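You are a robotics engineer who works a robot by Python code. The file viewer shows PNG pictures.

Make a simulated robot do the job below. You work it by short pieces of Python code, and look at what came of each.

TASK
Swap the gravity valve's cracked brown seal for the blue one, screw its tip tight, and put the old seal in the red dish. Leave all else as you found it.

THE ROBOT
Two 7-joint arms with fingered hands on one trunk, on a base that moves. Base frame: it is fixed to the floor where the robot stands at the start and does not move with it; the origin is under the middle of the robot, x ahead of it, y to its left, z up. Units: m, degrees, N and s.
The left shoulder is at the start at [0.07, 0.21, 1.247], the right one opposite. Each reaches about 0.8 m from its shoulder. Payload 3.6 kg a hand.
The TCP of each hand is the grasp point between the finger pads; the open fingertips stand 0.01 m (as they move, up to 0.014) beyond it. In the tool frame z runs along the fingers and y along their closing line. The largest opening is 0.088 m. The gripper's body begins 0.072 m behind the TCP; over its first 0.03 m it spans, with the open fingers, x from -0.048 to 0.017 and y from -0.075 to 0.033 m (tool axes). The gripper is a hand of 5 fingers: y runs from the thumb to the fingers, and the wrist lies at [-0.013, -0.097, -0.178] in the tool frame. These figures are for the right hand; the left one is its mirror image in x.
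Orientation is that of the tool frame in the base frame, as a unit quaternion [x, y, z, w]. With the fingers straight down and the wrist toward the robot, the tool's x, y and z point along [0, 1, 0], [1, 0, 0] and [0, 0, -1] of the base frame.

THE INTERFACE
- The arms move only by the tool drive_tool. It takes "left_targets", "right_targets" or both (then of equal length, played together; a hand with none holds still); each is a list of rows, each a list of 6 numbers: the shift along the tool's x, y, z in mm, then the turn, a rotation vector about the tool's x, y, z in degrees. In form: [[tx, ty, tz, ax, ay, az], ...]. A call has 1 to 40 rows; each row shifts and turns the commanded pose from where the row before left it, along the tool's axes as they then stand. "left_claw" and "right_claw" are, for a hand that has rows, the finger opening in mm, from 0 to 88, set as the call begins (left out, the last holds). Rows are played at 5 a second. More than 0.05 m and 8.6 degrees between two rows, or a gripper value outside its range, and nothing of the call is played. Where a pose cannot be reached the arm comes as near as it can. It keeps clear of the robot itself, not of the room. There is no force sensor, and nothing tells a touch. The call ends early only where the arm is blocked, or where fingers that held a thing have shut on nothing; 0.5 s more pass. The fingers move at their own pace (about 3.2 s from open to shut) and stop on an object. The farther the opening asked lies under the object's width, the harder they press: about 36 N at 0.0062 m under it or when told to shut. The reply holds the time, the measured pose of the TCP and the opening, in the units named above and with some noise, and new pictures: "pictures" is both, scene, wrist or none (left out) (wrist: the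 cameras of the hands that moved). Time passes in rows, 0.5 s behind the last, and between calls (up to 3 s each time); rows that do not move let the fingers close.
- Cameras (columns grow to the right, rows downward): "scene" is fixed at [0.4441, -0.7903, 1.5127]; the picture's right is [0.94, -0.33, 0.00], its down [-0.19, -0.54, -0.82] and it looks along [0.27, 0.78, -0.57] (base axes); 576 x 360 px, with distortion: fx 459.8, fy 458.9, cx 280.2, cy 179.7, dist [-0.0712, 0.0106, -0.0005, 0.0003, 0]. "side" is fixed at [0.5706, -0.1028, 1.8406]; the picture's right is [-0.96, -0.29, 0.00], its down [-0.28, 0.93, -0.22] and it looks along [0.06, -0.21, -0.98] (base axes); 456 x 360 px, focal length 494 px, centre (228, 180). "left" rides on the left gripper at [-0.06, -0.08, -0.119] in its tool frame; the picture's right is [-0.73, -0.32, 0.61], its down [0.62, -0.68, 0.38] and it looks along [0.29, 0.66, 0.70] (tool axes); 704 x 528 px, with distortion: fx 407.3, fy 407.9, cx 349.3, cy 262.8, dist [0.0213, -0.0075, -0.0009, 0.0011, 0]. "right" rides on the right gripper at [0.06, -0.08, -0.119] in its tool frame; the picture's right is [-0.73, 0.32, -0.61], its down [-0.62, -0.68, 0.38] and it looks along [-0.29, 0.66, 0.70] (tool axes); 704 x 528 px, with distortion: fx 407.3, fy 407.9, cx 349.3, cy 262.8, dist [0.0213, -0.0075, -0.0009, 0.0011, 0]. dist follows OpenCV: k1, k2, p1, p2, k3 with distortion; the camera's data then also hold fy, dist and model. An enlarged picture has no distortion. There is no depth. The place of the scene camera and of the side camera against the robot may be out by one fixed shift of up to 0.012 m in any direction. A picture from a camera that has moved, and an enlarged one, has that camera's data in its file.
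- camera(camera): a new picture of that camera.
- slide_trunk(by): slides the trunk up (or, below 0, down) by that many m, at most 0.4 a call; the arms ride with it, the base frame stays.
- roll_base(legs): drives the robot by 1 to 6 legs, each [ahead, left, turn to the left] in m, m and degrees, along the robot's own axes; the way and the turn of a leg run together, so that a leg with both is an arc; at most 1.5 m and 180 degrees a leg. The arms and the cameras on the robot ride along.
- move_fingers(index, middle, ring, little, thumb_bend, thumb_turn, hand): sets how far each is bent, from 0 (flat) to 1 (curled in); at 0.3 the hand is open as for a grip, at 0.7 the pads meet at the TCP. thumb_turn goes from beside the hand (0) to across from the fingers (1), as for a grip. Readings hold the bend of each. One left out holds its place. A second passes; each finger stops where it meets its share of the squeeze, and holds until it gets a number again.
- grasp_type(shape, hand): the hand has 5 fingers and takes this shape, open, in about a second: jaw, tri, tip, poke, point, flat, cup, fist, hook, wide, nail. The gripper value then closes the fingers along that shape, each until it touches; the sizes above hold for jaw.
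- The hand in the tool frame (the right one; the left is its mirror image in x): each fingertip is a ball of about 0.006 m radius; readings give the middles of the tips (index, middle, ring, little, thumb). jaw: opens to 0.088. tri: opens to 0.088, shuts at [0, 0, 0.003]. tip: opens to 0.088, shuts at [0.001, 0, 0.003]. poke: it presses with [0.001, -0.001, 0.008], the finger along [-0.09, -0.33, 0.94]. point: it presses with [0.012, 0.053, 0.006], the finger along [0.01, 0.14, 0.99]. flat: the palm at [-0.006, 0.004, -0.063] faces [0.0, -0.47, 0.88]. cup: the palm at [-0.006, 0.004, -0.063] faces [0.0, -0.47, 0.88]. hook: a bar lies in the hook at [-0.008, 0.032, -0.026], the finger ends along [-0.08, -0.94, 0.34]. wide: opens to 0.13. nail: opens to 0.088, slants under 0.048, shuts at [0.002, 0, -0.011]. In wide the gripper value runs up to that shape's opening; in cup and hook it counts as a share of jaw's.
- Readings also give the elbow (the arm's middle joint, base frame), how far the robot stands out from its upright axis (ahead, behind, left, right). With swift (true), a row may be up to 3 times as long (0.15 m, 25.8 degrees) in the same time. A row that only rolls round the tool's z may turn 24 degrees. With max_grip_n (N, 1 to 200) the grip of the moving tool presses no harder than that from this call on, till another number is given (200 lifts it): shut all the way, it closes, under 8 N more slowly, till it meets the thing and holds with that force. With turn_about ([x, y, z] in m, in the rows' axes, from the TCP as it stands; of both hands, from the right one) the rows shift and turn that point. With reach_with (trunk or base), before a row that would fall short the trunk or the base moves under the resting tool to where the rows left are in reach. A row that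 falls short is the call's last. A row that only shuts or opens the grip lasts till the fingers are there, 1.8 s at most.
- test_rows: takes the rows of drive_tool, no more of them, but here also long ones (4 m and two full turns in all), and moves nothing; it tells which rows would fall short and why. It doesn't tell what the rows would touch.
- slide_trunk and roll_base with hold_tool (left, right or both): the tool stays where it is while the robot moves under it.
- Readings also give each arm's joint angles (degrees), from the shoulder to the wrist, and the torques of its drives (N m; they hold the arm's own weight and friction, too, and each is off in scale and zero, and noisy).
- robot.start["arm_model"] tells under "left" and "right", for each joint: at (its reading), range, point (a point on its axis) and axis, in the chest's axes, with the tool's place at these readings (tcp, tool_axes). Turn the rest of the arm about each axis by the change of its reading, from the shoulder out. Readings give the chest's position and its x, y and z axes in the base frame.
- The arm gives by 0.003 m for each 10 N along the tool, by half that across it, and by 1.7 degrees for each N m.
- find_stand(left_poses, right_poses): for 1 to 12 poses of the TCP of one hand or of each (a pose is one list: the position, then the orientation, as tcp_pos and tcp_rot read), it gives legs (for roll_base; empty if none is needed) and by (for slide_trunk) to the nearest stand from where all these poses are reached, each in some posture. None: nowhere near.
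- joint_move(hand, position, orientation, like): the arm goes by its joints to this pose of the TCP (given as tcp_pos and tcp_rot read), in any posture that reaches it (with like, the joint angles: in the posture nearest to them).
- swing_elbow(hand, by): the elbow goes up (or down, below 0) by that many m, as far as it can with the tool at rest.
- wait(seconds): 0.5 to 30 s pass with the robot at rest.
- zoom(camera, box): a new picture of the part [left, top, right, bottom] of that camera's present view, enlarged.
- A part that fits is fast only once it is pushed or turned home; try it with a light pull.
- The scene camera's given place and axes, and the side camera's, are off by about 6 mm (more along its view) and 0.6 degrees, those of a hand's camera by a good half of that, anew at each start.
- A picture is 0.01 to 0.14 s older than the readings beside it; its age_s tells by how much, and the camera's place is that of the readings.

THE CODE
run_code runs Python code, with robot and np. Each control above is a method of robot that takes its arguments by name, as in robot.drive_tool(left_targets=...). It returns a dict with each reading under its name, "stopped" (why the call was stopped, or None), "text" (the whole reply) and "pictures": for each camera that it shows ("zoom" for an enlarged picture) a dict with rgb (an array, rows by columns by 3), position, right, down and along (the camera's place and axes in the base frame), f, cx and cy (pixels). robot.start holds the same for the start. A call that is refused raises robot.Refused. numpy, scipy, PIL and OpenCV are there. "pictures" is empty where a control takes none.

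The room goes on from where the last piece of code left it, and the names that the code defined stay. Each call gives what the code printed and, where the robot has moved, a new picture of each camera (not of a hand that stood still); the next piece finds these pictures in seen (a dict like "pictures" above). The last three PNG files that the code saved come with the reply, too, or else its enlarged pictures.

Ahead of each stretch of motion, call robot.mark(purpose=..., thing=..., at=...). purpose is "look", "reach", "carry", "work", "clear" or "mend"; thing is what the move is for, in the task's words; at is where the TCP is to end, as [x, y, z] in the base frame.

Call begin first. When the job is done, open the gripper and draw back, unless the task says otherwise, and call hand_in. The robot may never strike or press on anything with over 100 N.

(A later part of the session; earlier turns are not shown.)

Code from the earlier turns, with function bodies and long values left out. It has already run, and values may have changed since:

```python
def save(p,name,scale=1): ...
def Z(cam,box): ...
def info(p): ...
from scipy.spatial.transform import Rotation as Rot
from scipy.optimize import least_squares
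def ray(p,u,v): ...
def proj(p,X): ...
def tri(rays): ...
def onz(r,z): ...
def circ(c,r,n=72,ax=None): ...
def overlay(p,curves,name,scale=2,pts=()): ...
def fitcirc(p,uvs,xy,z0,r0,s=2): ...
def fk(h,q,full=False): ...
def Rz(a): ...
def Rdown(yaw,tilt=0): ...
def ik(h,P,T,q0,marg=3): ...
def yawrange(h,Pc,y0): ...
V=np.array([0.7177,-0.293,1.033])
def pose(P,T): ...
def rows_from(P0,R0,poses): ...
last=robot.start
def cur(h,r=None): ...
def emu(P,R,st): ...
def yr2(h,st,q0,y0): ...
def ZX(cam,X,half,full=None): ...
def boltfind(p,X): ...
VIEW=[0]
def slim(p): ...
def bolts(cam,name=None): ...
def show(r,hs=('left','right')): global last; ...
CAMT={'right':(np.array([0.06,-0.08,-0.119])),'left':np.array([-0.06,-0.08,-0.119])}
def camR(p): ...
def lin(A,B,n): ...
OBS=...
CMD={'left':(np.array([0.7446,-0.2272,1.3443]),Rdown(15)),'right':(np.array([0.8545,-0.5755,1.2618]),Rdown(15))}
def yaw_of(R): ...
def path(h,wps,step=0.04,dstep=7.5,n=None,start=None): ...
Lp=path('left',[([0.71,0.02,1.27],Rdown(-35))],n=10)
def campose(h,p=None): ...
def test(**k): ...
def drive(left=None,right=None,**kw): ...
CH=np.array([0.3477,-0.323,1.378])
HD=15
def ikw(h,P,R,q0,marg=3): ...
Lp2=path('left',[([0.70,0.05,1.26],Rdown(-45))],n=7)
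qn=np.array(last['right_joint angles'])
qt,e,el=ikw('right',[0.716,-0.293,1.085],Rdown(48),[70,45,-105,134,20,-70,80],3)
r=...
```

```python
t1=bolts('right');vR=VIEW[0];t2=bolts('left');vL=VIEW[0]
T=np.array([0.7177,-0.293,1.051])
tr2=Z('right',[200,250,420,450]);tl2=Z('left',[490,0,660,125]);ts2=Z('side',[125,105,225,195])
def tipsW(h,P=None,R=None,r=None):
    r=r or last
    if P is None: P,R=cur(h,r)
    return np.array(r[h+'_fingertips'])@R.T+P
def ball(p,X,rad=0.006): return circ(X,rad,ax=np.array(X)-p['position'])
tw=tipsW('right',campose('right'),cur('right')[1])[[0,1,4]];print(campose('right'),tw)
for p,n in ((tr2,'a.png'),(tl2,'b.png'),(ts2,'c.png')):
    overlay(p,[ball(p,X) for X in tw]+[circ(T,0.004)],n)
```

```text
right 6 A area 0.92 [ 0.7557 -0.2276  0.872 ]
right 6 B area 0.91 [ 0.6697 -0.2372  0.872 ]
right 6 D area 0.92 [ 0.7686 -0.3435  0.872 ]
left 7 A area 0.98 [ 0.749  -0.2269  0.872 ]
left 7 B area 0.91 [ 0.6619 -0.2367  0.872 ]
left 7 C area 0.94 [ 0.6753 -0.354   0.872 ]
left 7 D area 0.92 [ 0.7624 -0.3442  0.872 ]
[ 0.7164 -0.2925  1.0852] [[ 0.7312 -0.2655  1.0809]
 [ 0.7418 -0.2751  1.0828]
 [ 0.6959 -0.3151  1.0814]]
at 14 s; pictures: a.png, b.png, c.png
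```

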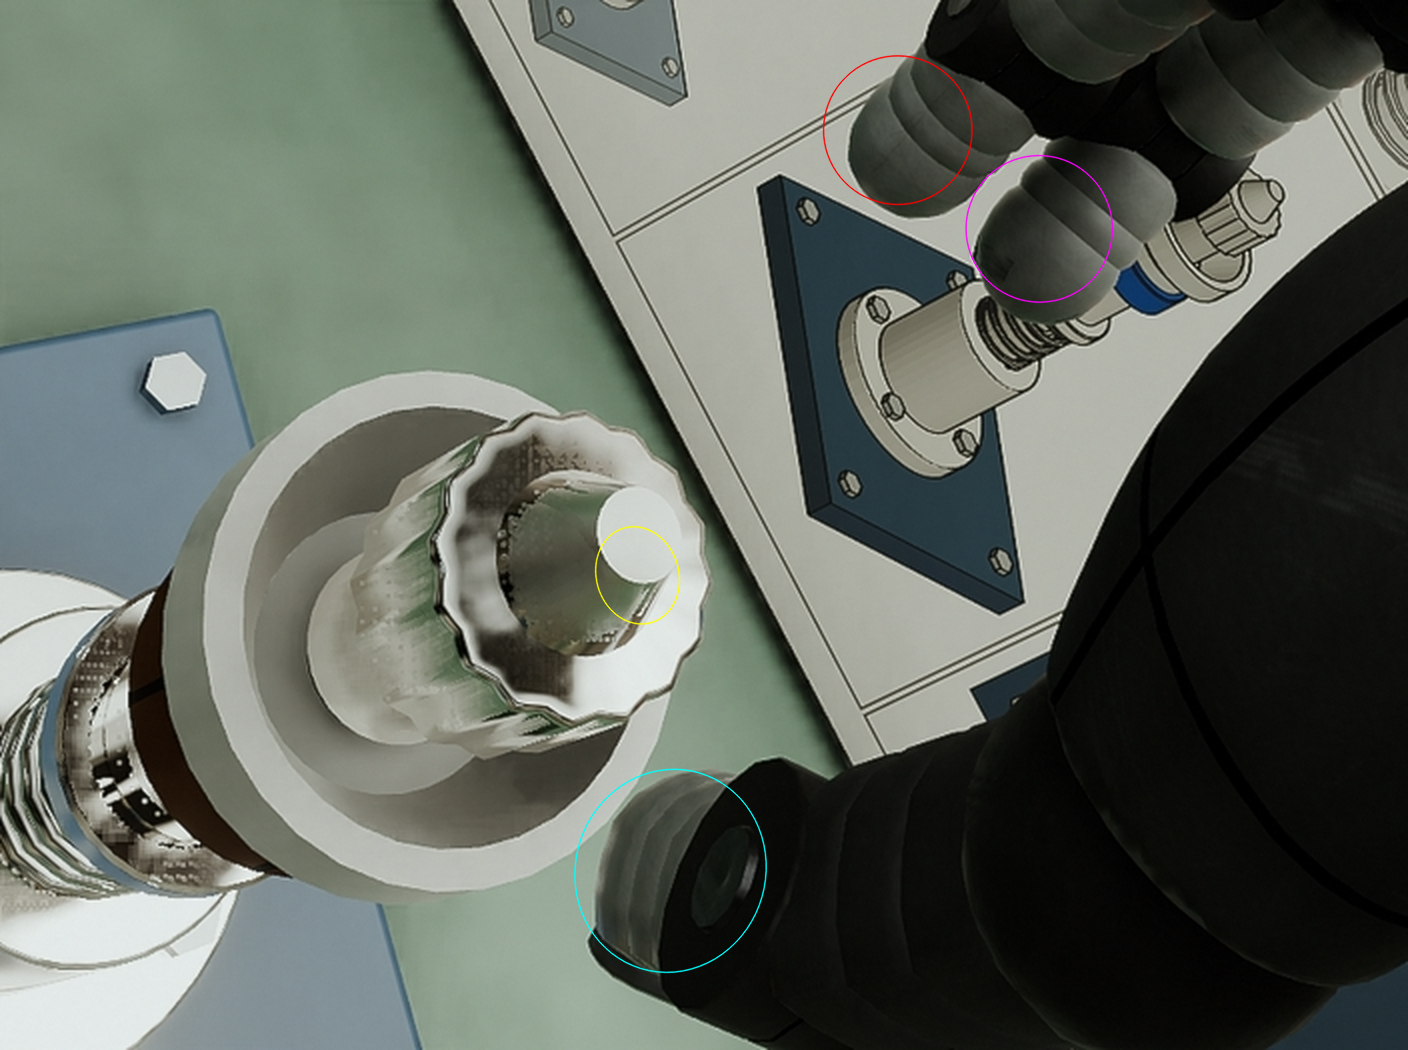

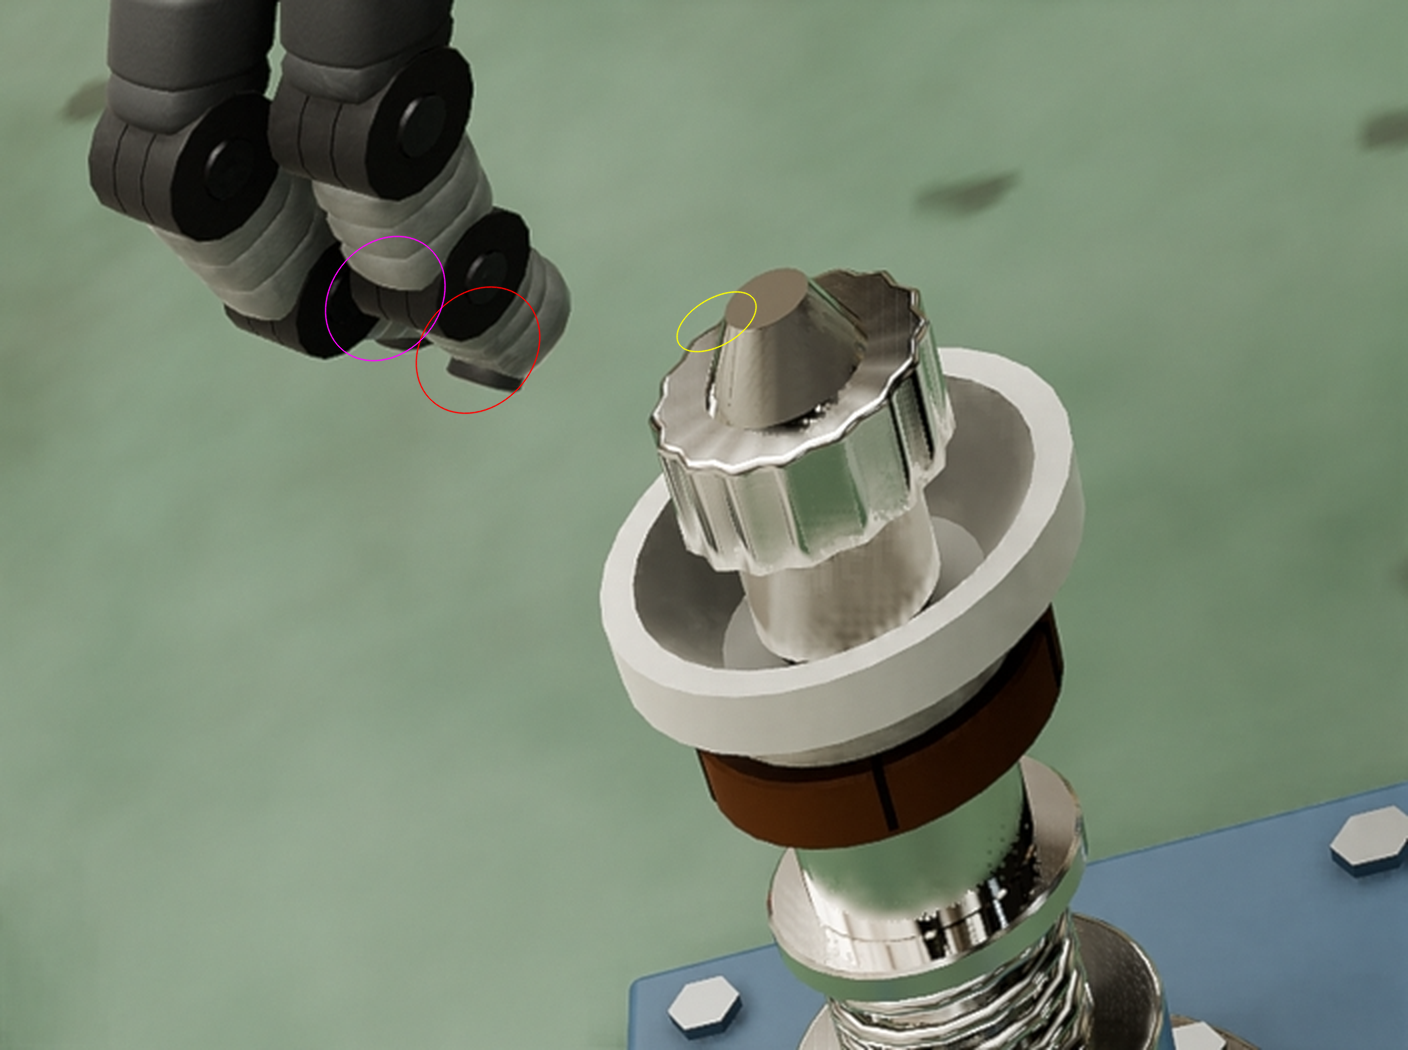

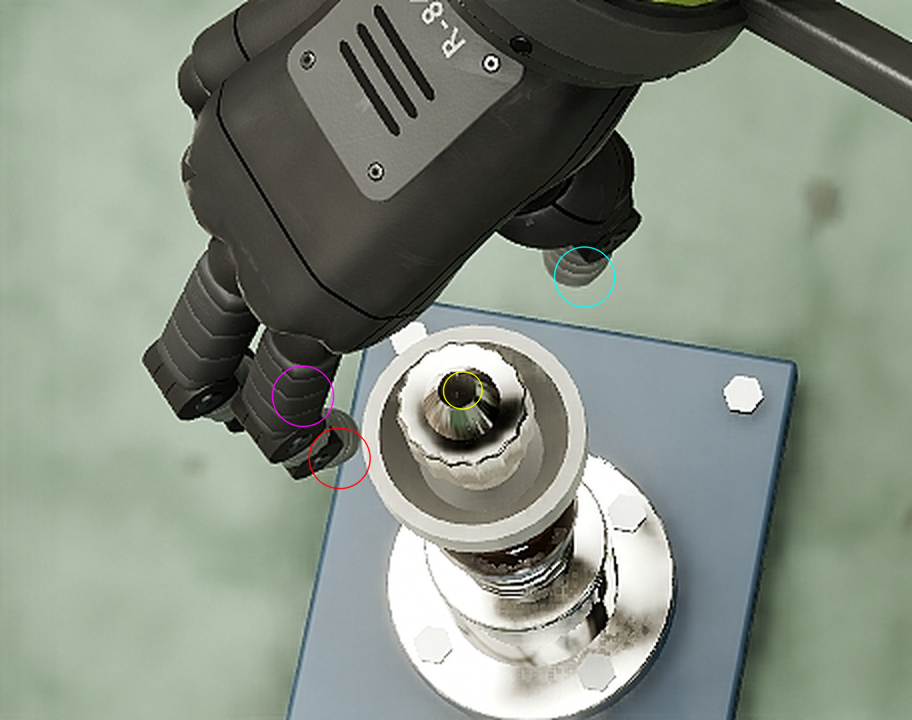

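```python
OBS+=[dict(cam='right',view=vR,k='T',p=slim(tr2),uv=(640/2,535/2)),dict(cam='left',view=vL,k='T',p=slim(tl2),uv=(767/2,299/2))]
RC={'right':np.array([[-0.73,0.32,-0.61],[-0.62,-0.68,0.38],[-0.29,0.66,0.70]]).T,'left':np.array([[-0.73,-0.32,0.61],[0.62,-0.68,0.38],[0.29,0.66,0.70]]).T}
m=np.array([[-0.7259,-0.6237,-0.290],[0.3233,-0.6816,0.6564],[-0.6071,0.3828,0.6964]])
RC['right']=Rot.from_matrix(m).as_matrix();RC['left']=np.diag([-1,1,1.])@RC['right']@np.diag([-1,1,1.])
def toolpose(h,p=None):
    p=p or robot.camera(camera=h)['pictures'][h]
    R=Rot.from_matrix(camR(p)).as_matrix()@RC[h].T
    return np.array(p['position'])-R@CAMT[h],R
def setpose(p,C,R):
    q=dict(p);q['position']=C;q['right'],q['down'],q['along']=R.T;return q
def rv(a): return Rot.from_rotvec(np.radians(a)).as_matrix()
def corr(p,cam,e,n=None):
    R=Rot.from_matrix(camR(p)).as_matrix();C=np.array(p['position'],float)
    if n is not None and cam in CAMT:
        P,Rt=toolpose(cam,p);Rt=rv(n[3:])@Rt;P=P+n[:3]/1000;R=Rt@RC[cam];C=P+Rt@CAMT[cam]
    return setpose(p,C+R@e[:3]/1000,R@rv(e[3:]))
CAMS=['scene','side','left','right']
# fingertip sightings: (cam, view, picture, uv, hand, hand's view, point in tool, sigma mm)
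ft=np.array(last['right_fingertips'])
FOB=[('right',vR,slim(tr2),(918/2,148/2),'right',vR,ft[0],1.0),('right',vR,slim(tr2),(1047/2,250/2),'right',vR,ft[1],1.0),('right',vR,slim(tr2),(688/2,878/2),'right',vR,ft[4],1.2),
     ('side',2,slim(ts2),(330/2,441/2),'right',vR,ft[0],1.2),('side',2,slim(ts2),(577/2,258/2),'right',vR,ft[4],1.2),('left',vL,slim(tl2),(508/2,320/2),'right',vR,ft[0],1.2)]
def model(g):
    c=g[:2]/1000;R=Rz(g[2])[:2,:2];a,b=g[3]/1000,g[4]/1000
    M={k:np.r_[c+R@[sa*a,sb*b],g[5]/1000] for k,(sa,sb) in dict(A=(1,1),B=(-1,1),C=(-1,-1),D=(1,-1)).items()}
    M['T']=np.r_[c,g[6]/1000];M['S']=np.r_[c,g[7]/1000];return M
def BA(odo=2.0):
    views=sorted({o['view'] for o in OBS if o['cam'] in CAMT});vp={o['view']:o['p'] for o in OBS}
    def un(x): return x[:8],{c:x[8+6*i:14+6*i] for i,c in enumerate(CAMS)},x[32:35],{v:x[35+6*i:41+6*i] for i,v in enumerate(views)}
    def res(p,uv,X):
        o,d=ray(p,*uv);w=X-o;w=w-d*(w@d);return [1000*w@p['right'],1000*w@p['down']]
    def f(x):
        g,E,od,N=un(x);M=model(g);out=[]
        for o in OBS:
            p=corr(o['p'],o['cam'],E[o['cam']],N.get(o['view']))
            if o['view'] in(3,4): p['position']=p['position']+od/1000
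            out+=list(np.array(res(p,o['uv'],M[o['k']]))/0.12)
        for cam,v,p,uv,h,hv,X,s in FOB:
            P,R=toolpose(h,vp[hv]);n=N[hv];Xw=P+n[:3]/1000+rv(n[3:])@R@X
            out+=list(np.array(res(corr(p,cam,E[cam],N.get(v)),uv,Xw))/s)
        for c in CAMS: out+=list(E[c]/(np.array([2,2,3,.22,.22,.22]) if c in CAMT else np.array([6,6,7,.4,.4,.4])))
        for v in views: out+=list(N[v]/np.array([.9,.9,.9,.12,.12,.12]))
        out+=list(od/[odo,odo,0.3])+[(g[7]-1015)/30]
        return np.array(out)
    x0=np.r_[717.5,-292,6.4,43.5,58,872,1051,1015,np.zeros(27+6*len(views))]
    o=least_squares(f,x0);g,E,od,N=un(o.x);sd=np.sqrt(np.diag(np.linalg.inv(o.jac.T@o.jac)))
    print('g',g,'sd',sd[:8],'cost',2*o.cost,'dof',len(o.fun)-len(x0),'odo',od)
    for c in CAMS: print(c,np.round(E[c],2))
    for v in views: print(v,np.round(N[v],2))
    return g,E,N
G,E,N=BA()
```

```text
g [ 715.4454 -289.3788    6.4808   43.0989   58.1452  874.6201 1053.6722 1015.    ] sd [ 0.7955  0.7486  0.1151  0.1311  0.1708  1.4484  1.1153 30.    ] cost 23.736906131050034 dof 59 odo [-0.8475  0.0678  0.0316]
scene [ -0.81  -0.64 -11.58   0.41  -0.13   0.29]
side [ 2.07  5.7  -0.35  0.11 -0.03  0.39]
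left [-0.4  -1.09  9.08  0.07  0.11 -0.06]
right [-0.28 -1.05 -2.83  0.13 -0.23  0.01]
3 [-0.14 -0.03 -0.14  0.01 -0.01 -0.  ]
4 [-0.03  0.05  0.43  0.02  0.01  0.04]
5 [ 0.44  0.6  -0.09 -0.01 -0.01  0.  ]
6 [-0.12 -0.2  -0.09  0.02  0.03 -0.01]
7 [ 0.   -0.39 -0.2  -0.    0.04 -0.  ]
at 14 s; pictures: none, as the robot has not moved
```

```python
AXR=np.array([0.715,-0.2897])
Rp=path('right',[(np.r_[AXR,1.039],Rdown(30))],n=5)
print(test(right=Rp+[(np.r_[AXR,1.039],Rdown(y)) for y in range(30,251,10)]))
r=drive(right=Rp,right_claw=40)
def look(hand,zT=1.04,half=110,extra=()):
    other='left' if hand=='right' else 'right'
    X=np.r_[G[:2]/1000,zT];out={}
    for c,hf,n in ((hand,half,'a.png'),(other,70,'b.png'),('side',40,'c.png')):
        p=ZX(c,X,hf)
        if p is None: continue
        out[c]=p;overlay(corr(p,c,E[c]),list(extra),n)
    return out
t1=bolts('right');vR=VIEW[0];print(toolpose('right'))
pp=look('right',extra=[circ(model(G)['T'],0.004)])
```

```text
every row is in reach
t 15.6 stopped None chest [0.3496, -0.3212, 1.3767] base [0.3441, -0.3217, 15.0]
right [ 0.7153 -0.289   1.0378] yaw 30.0 z [-0.0072 -0.0005 -1.    ] open 0.0397 tri bend [0.51, 0.52, 0.95, 0.96, 0.52, 1.0]
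   q [67.4, 40.2, -106.0, 135.6, 18.5, -80.9, 91.0] tq [8.46, 1.71, 4.34, 1.4, -0.54, -0.09, -0.04] elbow [0.7342, -0.6217, 1.2723]
   tips [[0.0076, 0.0259, 0.0047], [-0.007, 0.0258, 0.0027], [-0.0209, -0.0055, -0.0473], [-0.03, -0.0068, -0.0536], [0.0004, -0.0275, 0.0023]]
   err right [ 0.3  0.7 -1.2] [-0.03  0.41 -0.  ] open 0.0397
right 8 A area 0.92 [ 0.7563 -0.23    0.872 ]
right 8 B area 0.91 [ 0.6706 -0.2393  0.872 ]
right 8 D area 0.91 [ 0.7692 -0.3456  0.872 ]
(array([ 0.7173, -0.2905,  1.0379]), array([[-0.4995,  0.8663, -0.0047],
       [ 0.8663,  0.4995, -0.0038],
       [-0.0009, -0.0059, -1.    ]]))
at 16 s; pictures: scene, right, side, a.png, b.png, c.png
```

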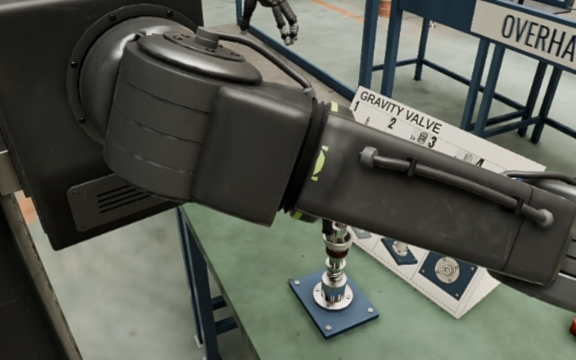

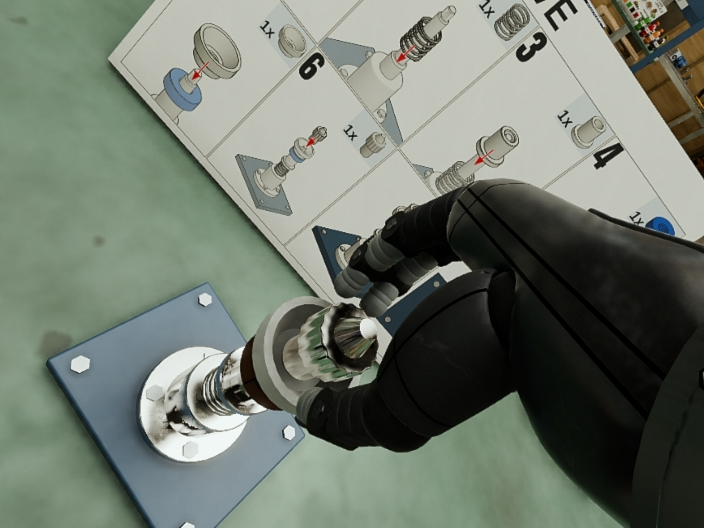

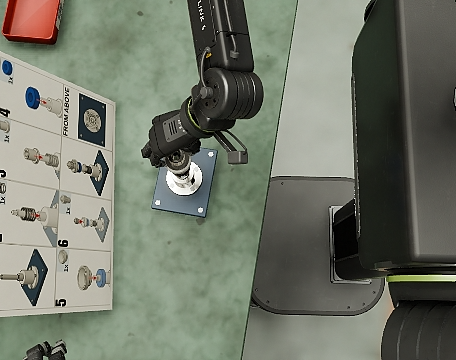

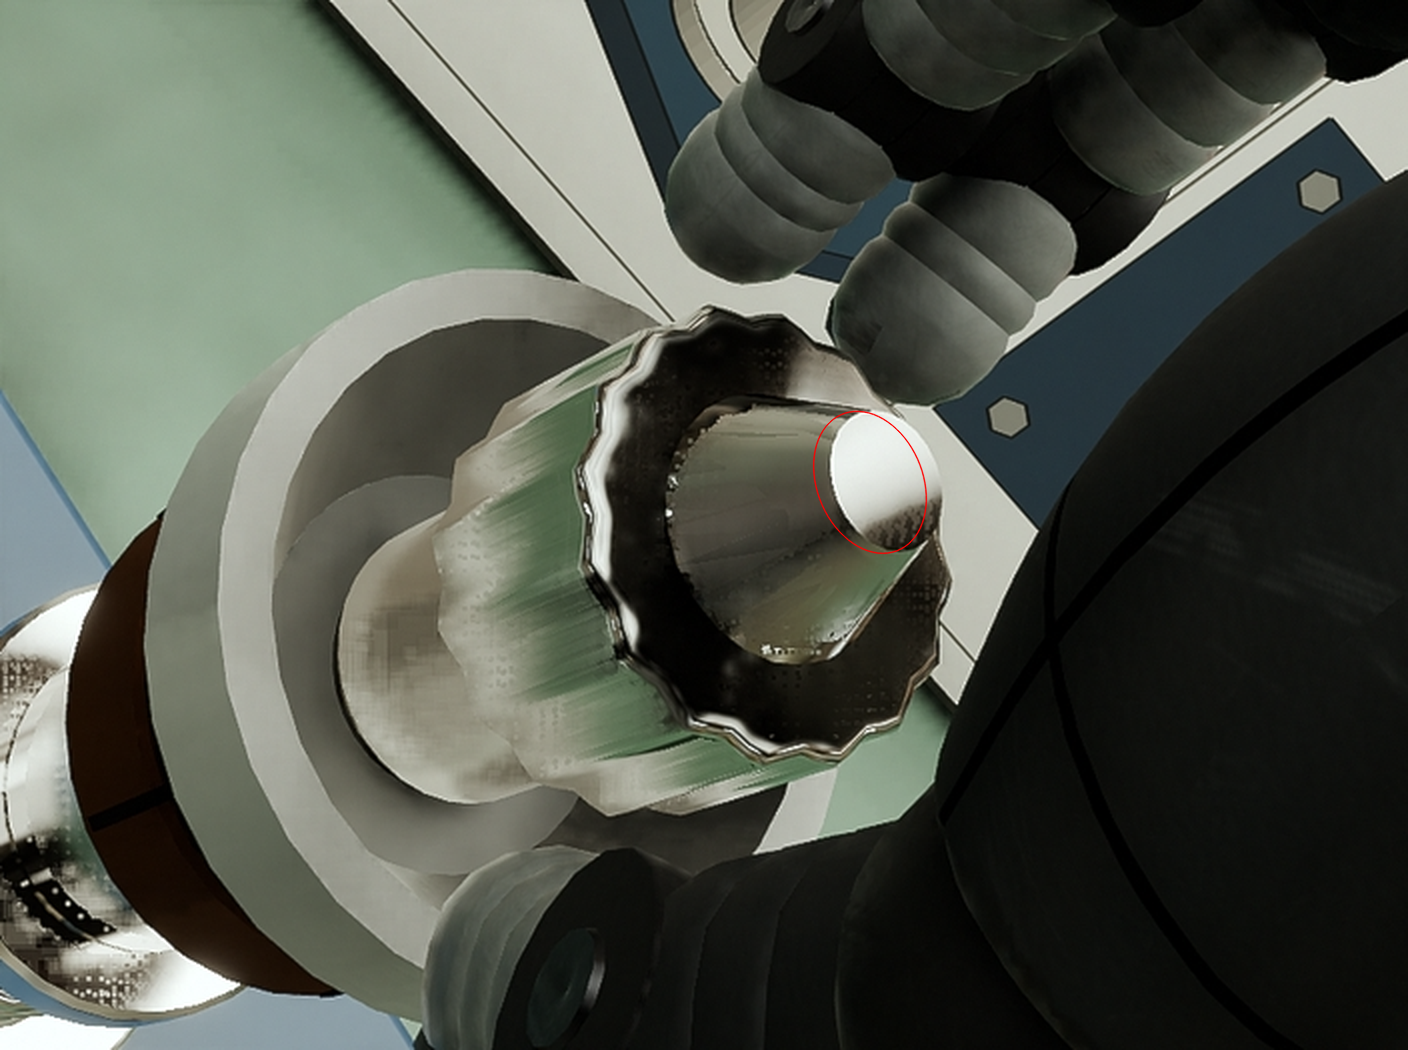

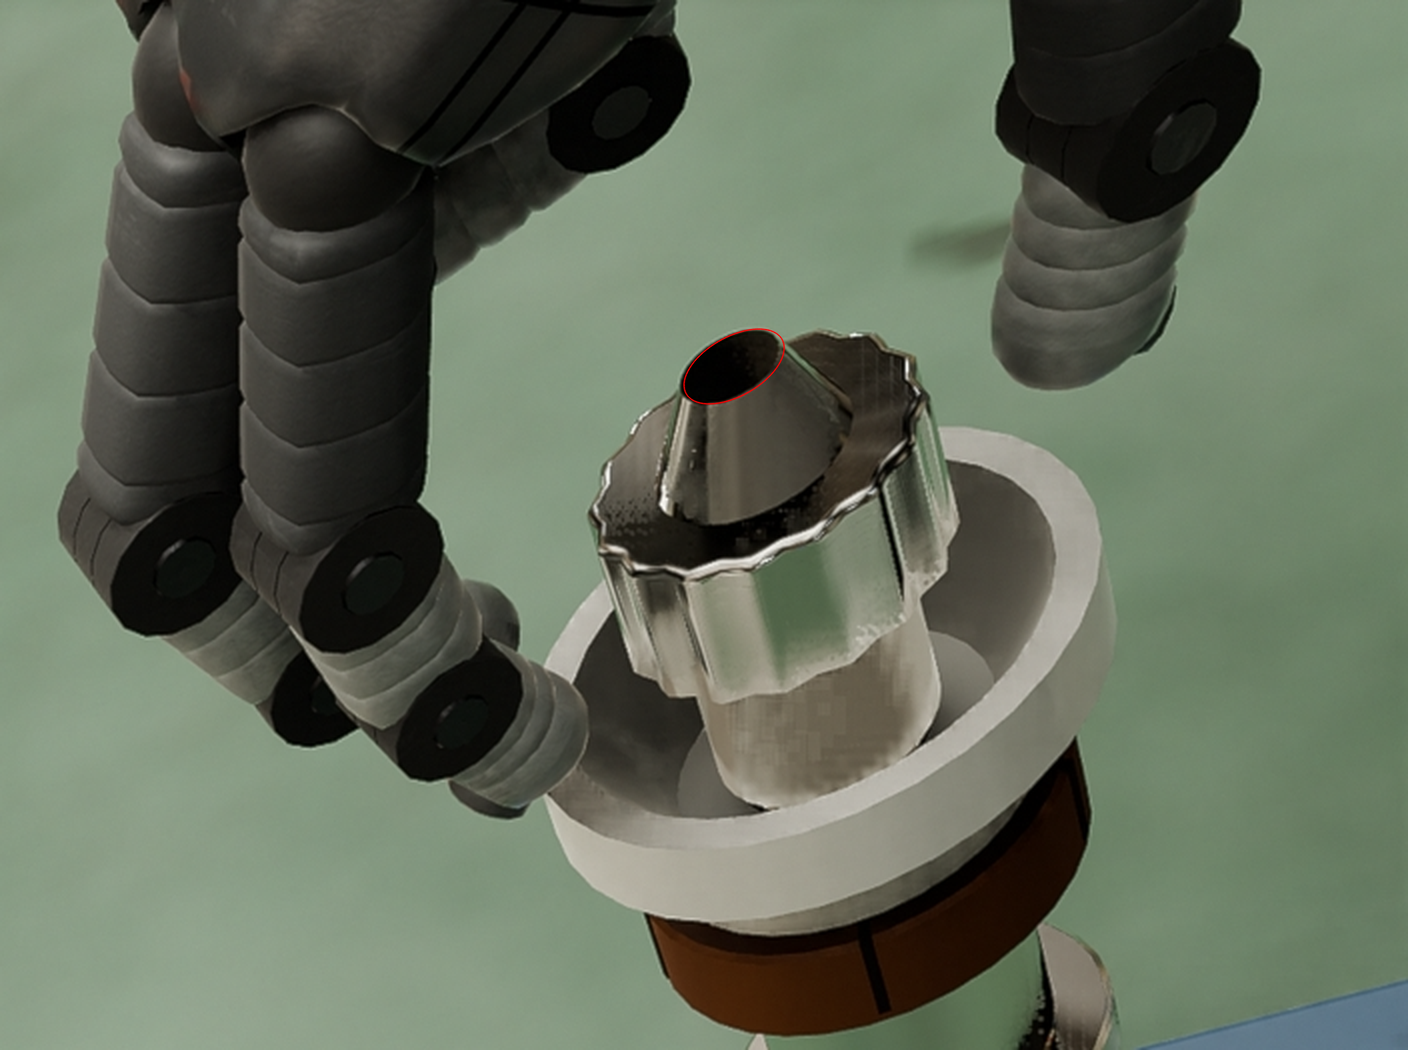

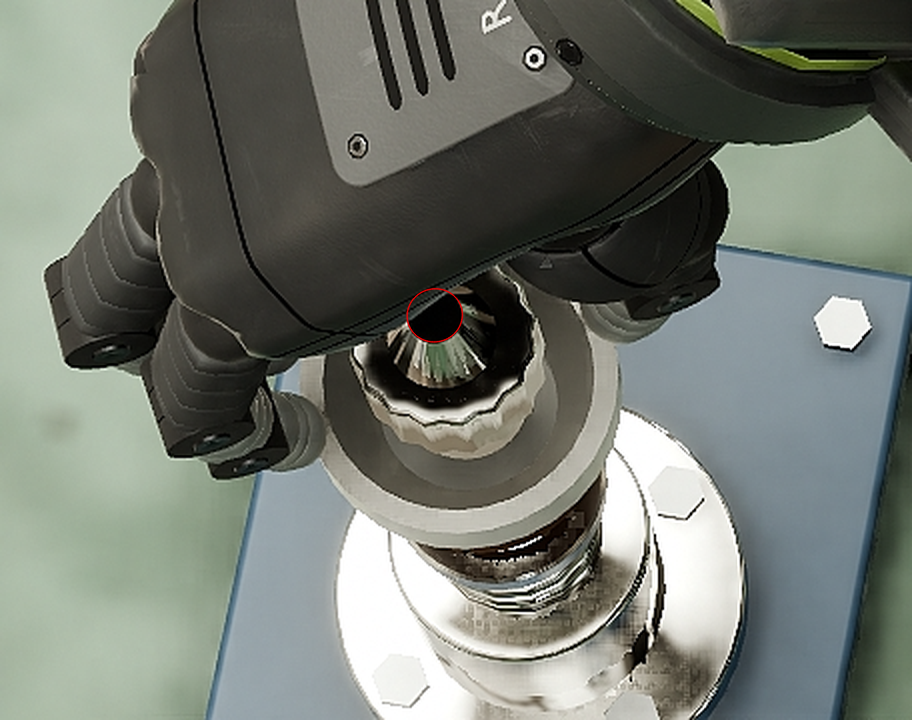

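```python
OBS+=[dict(cam='right',view=vR,k='T',p=slim(pp['right']),uv=(886/2,479/2))]
ft=np.array(last['right_fingertips'])
FOB+=[('side',2,slim(pp['side']),(285/2,432/2),'right',vR,ft[0],1.2),('side',2,slim(pp['side']),(625/2,303/2),'right',vR,ft[4],1.2),('left',vL,slim(pp['left']),(515/2,742/2),'right',vR,ft[0],1.2),('left',vL,slim(pp['left']),(1068/2,322/2),'right',vR,ft[4],1.2)]
G,E,N=BA()
cp={c:corr(pp[c],c,E[c],N.get({'right':vR,'left':vL}.get(c))) for c in pp}
print(tri([ray(cp['left'],515/2,742/2),ray(cp['right'],738/2,212/2),ray(cp['side'],285/2,432/2)]))
print(tri([ray(cp['left'],1068/2,322/2),ray(cp['right'],530/2,950/2),ray(cp['side'],625/2,303/2)]))
```

```text
g [ 715.7151 -289.5003    6.4634   43.1137   58.1614  874.4736 1053.5751 1015.    ] sd [ 0.6626  0.6406  0.1132  0.1263  0.1646  1.2364  0.9357 30.    ] cost 30.8159333778297 dof 75 odo [-0.5896 -0.1863  0.0083]
scene [ -0.7   -0.57 -11.74   0.41  -0.12   0.3 ]
side [ 1.78  5.59 -0.47  0.11 -0.02  0.4 ]
left [-0.5  -1.13  9.17  0.08  0.11 -0.06]
right [-0.43 -0.92 -3.31  0.19 -0.26  0.04]
3 [-0.25  0.07 -0.13  0.01 -0.   -0.01]
4 [ 0.13 -0.11  0.21 -0.03  0.03  0.01]
5 [ 0.55  0.41 -0.07 -0.02 -0.02  0.01]
6 [ 0.52 -0.3  -0.22 -0.03 -0.01 -0.04]
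7 [ 0.14 -0.36 -0.22 -0.    0.04 -0.01]
8 [-0.94  0.32  0.34  0.14  0.03  0.07]
(array([ 0.7353, -0.2715,  1.0329]), [array([ 0.3, -0.3,  0.4]), array([-0.4, -0. , -0.4]), array([ 0.1,  0.3, -0.1])])
(array([ 0.6929, -0.3029,  1.0361]), [array([0.5, 0.1, 0.1]), array([-0. ,  0.4, -0.1]), array([-0.5, -0.5,  0.1])])
at 16 s; pictures: none, as the robot has not moved
```

```python
r=drive(right=[CMD['right']],right_claw=0,max_grip_n=30)
pp=look('right',extra=[circ(model(G)['T'],0.004)])
```

```text
t 17.4 stopped None chest [0.349, -0.3216, 1.3767] base [0.3441, -0.3217, 15.0]
right [ 0.714  -0.2893  1.0374] yaw 29.9 z [-0.0027 -0.0007 -1.    ] open 0.0194 tri bend [0.61, 0.62, 0.98, 0.99, 0.6, 1.0]
   q [67.3, 40.1, -106.0, 135.6, 18.3, -81.0, 91.1] tq [8.54, 1.71, 4.29, 1.23, -0.67, 0.11, -0.06] elbow [0.7342, -0.6217, 1.2723]
   tips [[0.007, 0.0158, 0.0033], [-0.0086, 0.0154, 0.0028], [-0.0212, -0.0055, -0.0498], [-0.0306, -0.0055, -0.055], [-0.001, -0.017, 0.0024]]
   err right [-1.   0.4 -1.6] [-0.04  0.16 -0.1 ] open 0.0194
at 17 s; pictures: scene, right, side, a.png, b.png, c.png
```

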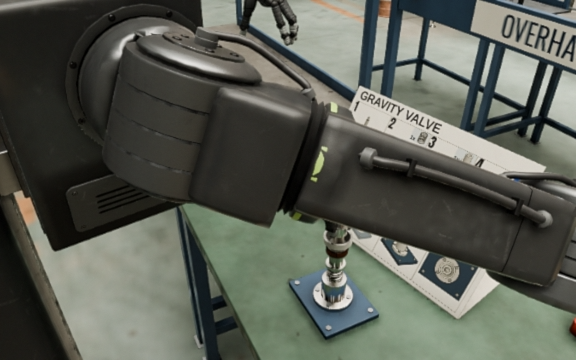

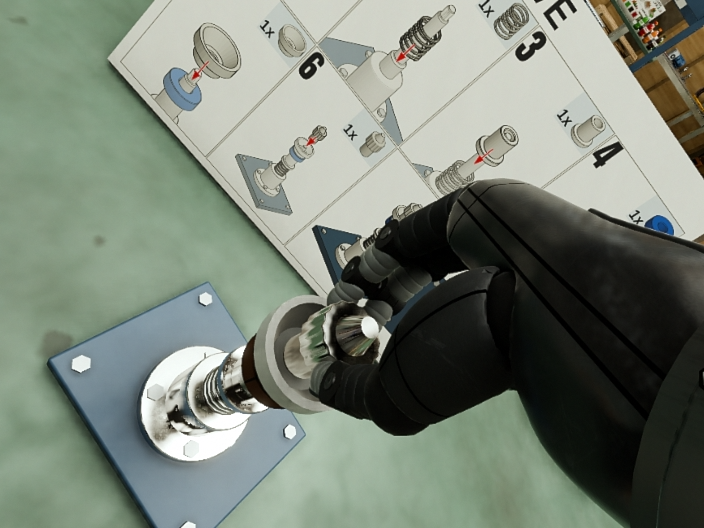

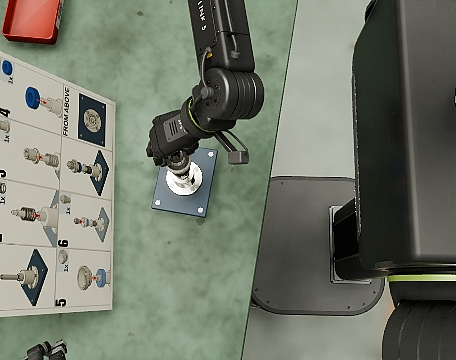

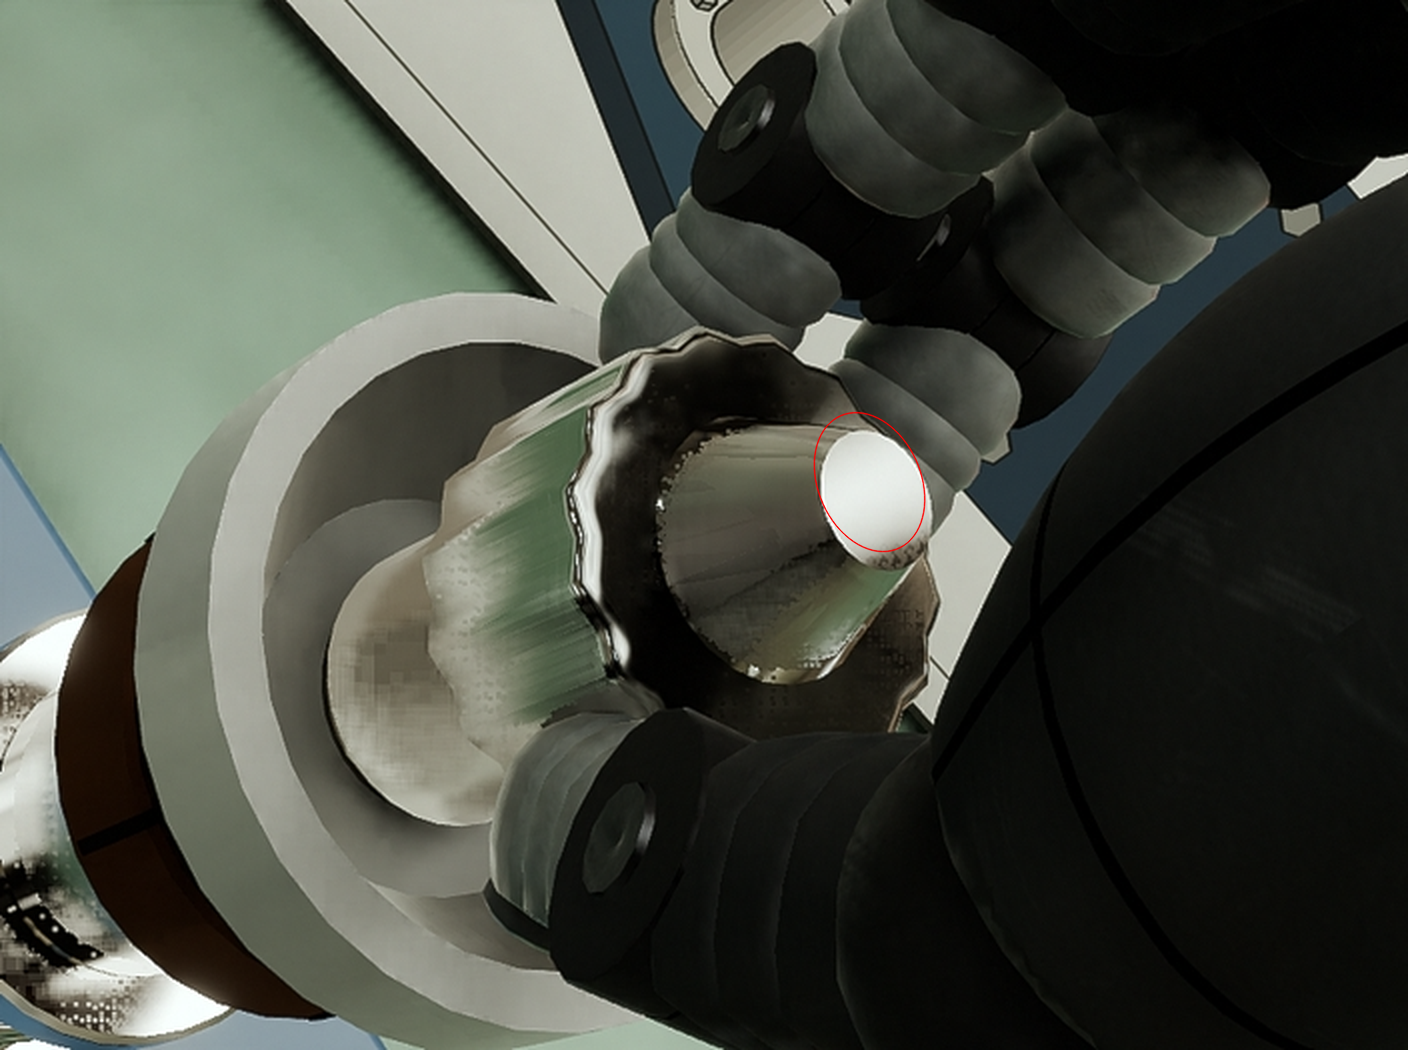

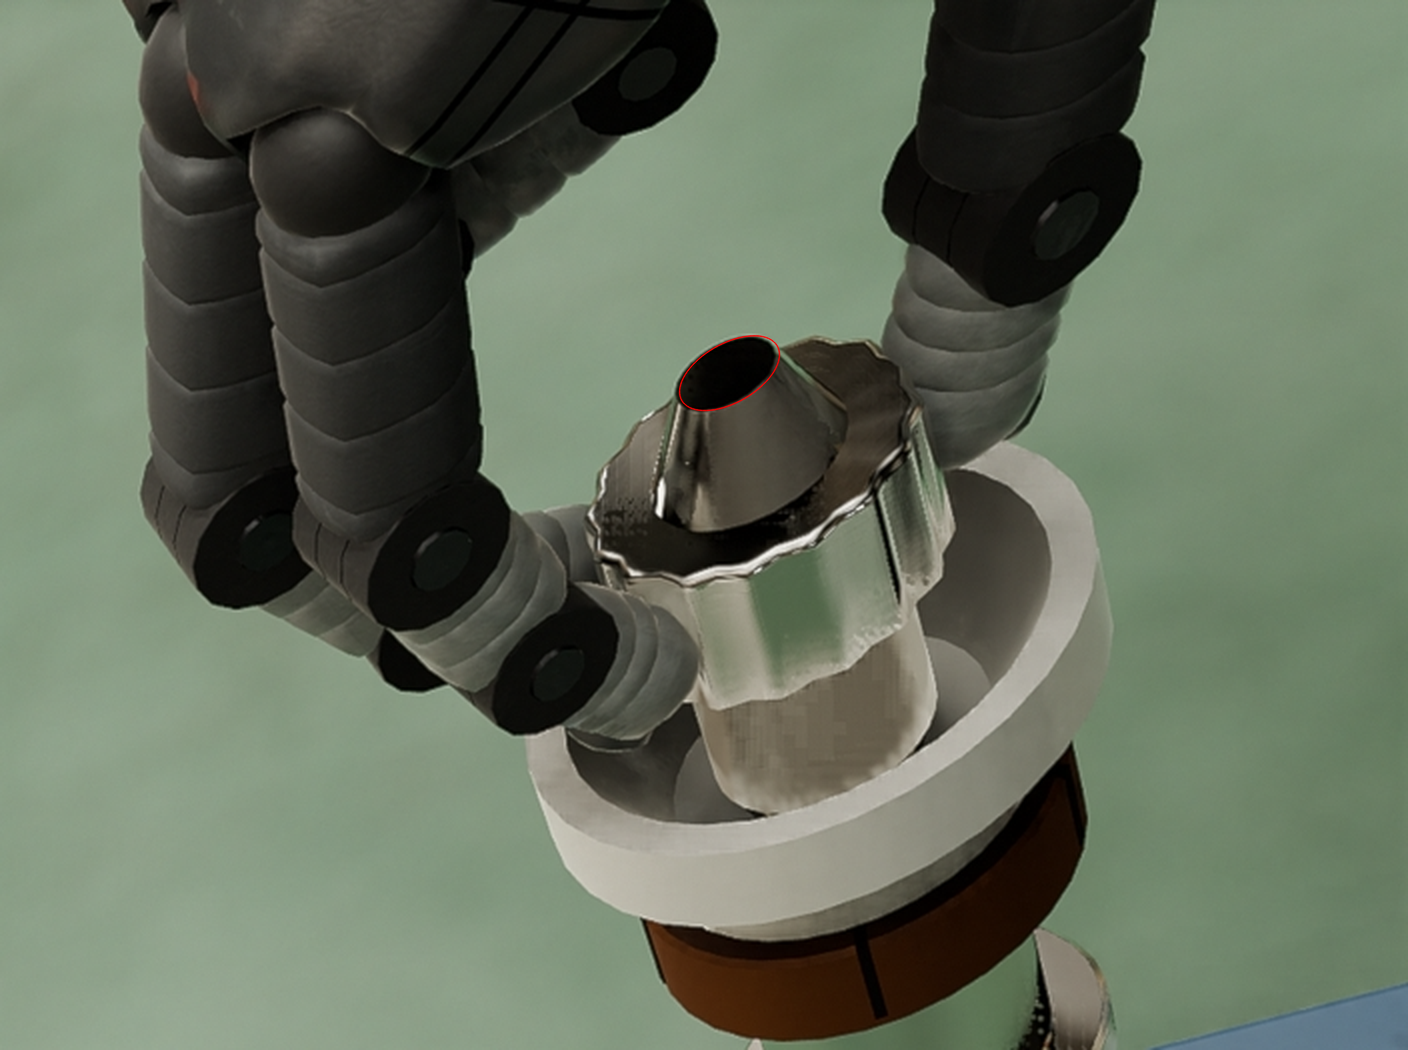

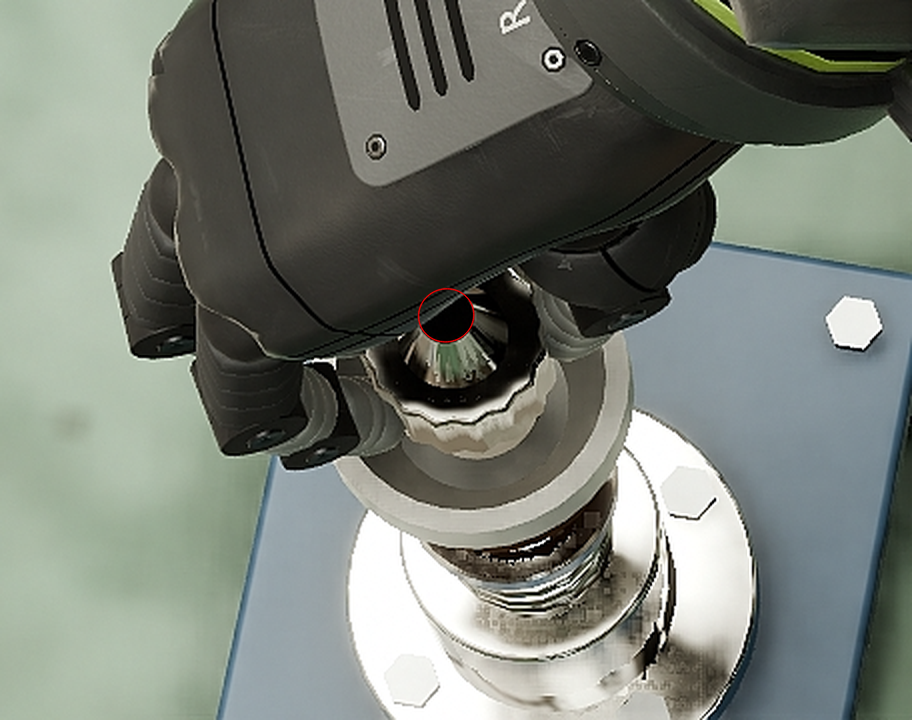

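```python
REF={'grip0':pp}
def turn(xy,y0,y1,z0,z1,d=16):
    n=int(np.ceil(abs(y1-y0)/d))+1;w=np.ones(n);w[0]=w[-1]=0.5;u=np.cumsum(w)/w.sum()
    return [(np.r_[xy,z0+(z1-z0)*t],Rdown(y0+(y1-y0)*t)) for t in u]
robot.mark(purpose='work',thing="the valve's tip",at=[0.715,-0.2897,1.040])
r=drive(right=turn(AXR,30,221,1.039,1.040))
pp=look('right',extra=[circ(model(G)['T'],0.004)])
```

```text
t 20.7 stopped None chest [0.3504, -0.3222, 1.3789] base [0.3441, -0.3217, 15.0]
right [ 0.7171 -0.2893  1.0391] yaw -139.2 z [-0.002   0.0053 -1.    ] open 0.0169 tri bend [0.62, 0.61, 1.0, 1.0, 0.6, 1.0]
   q [94.1, 10.5, -125.3, 93.2, 122.6, -80.1, -137.2] tq [12.21, -0.59, 5.79, -1.08, 0.9, -0.51, -0.13] elbow [0.7713, -0.4604, 1.3844]
   tips [[0.0079, 0.0148, 0.0035], [-0.0068, 0.0164, 0.0028], [-0.0212, -0.0042, -0.0553], [-0.0303, -0.0053, -0.0603], [-0.0004, -0.0152, 0.0022]]
   err right [ 2.1  0.4 -0.9] [ 0.3   0.11 -0.18] open 0.0169
at 21 s; pictures: scene, right, side, a.png, b.png, c.png
```

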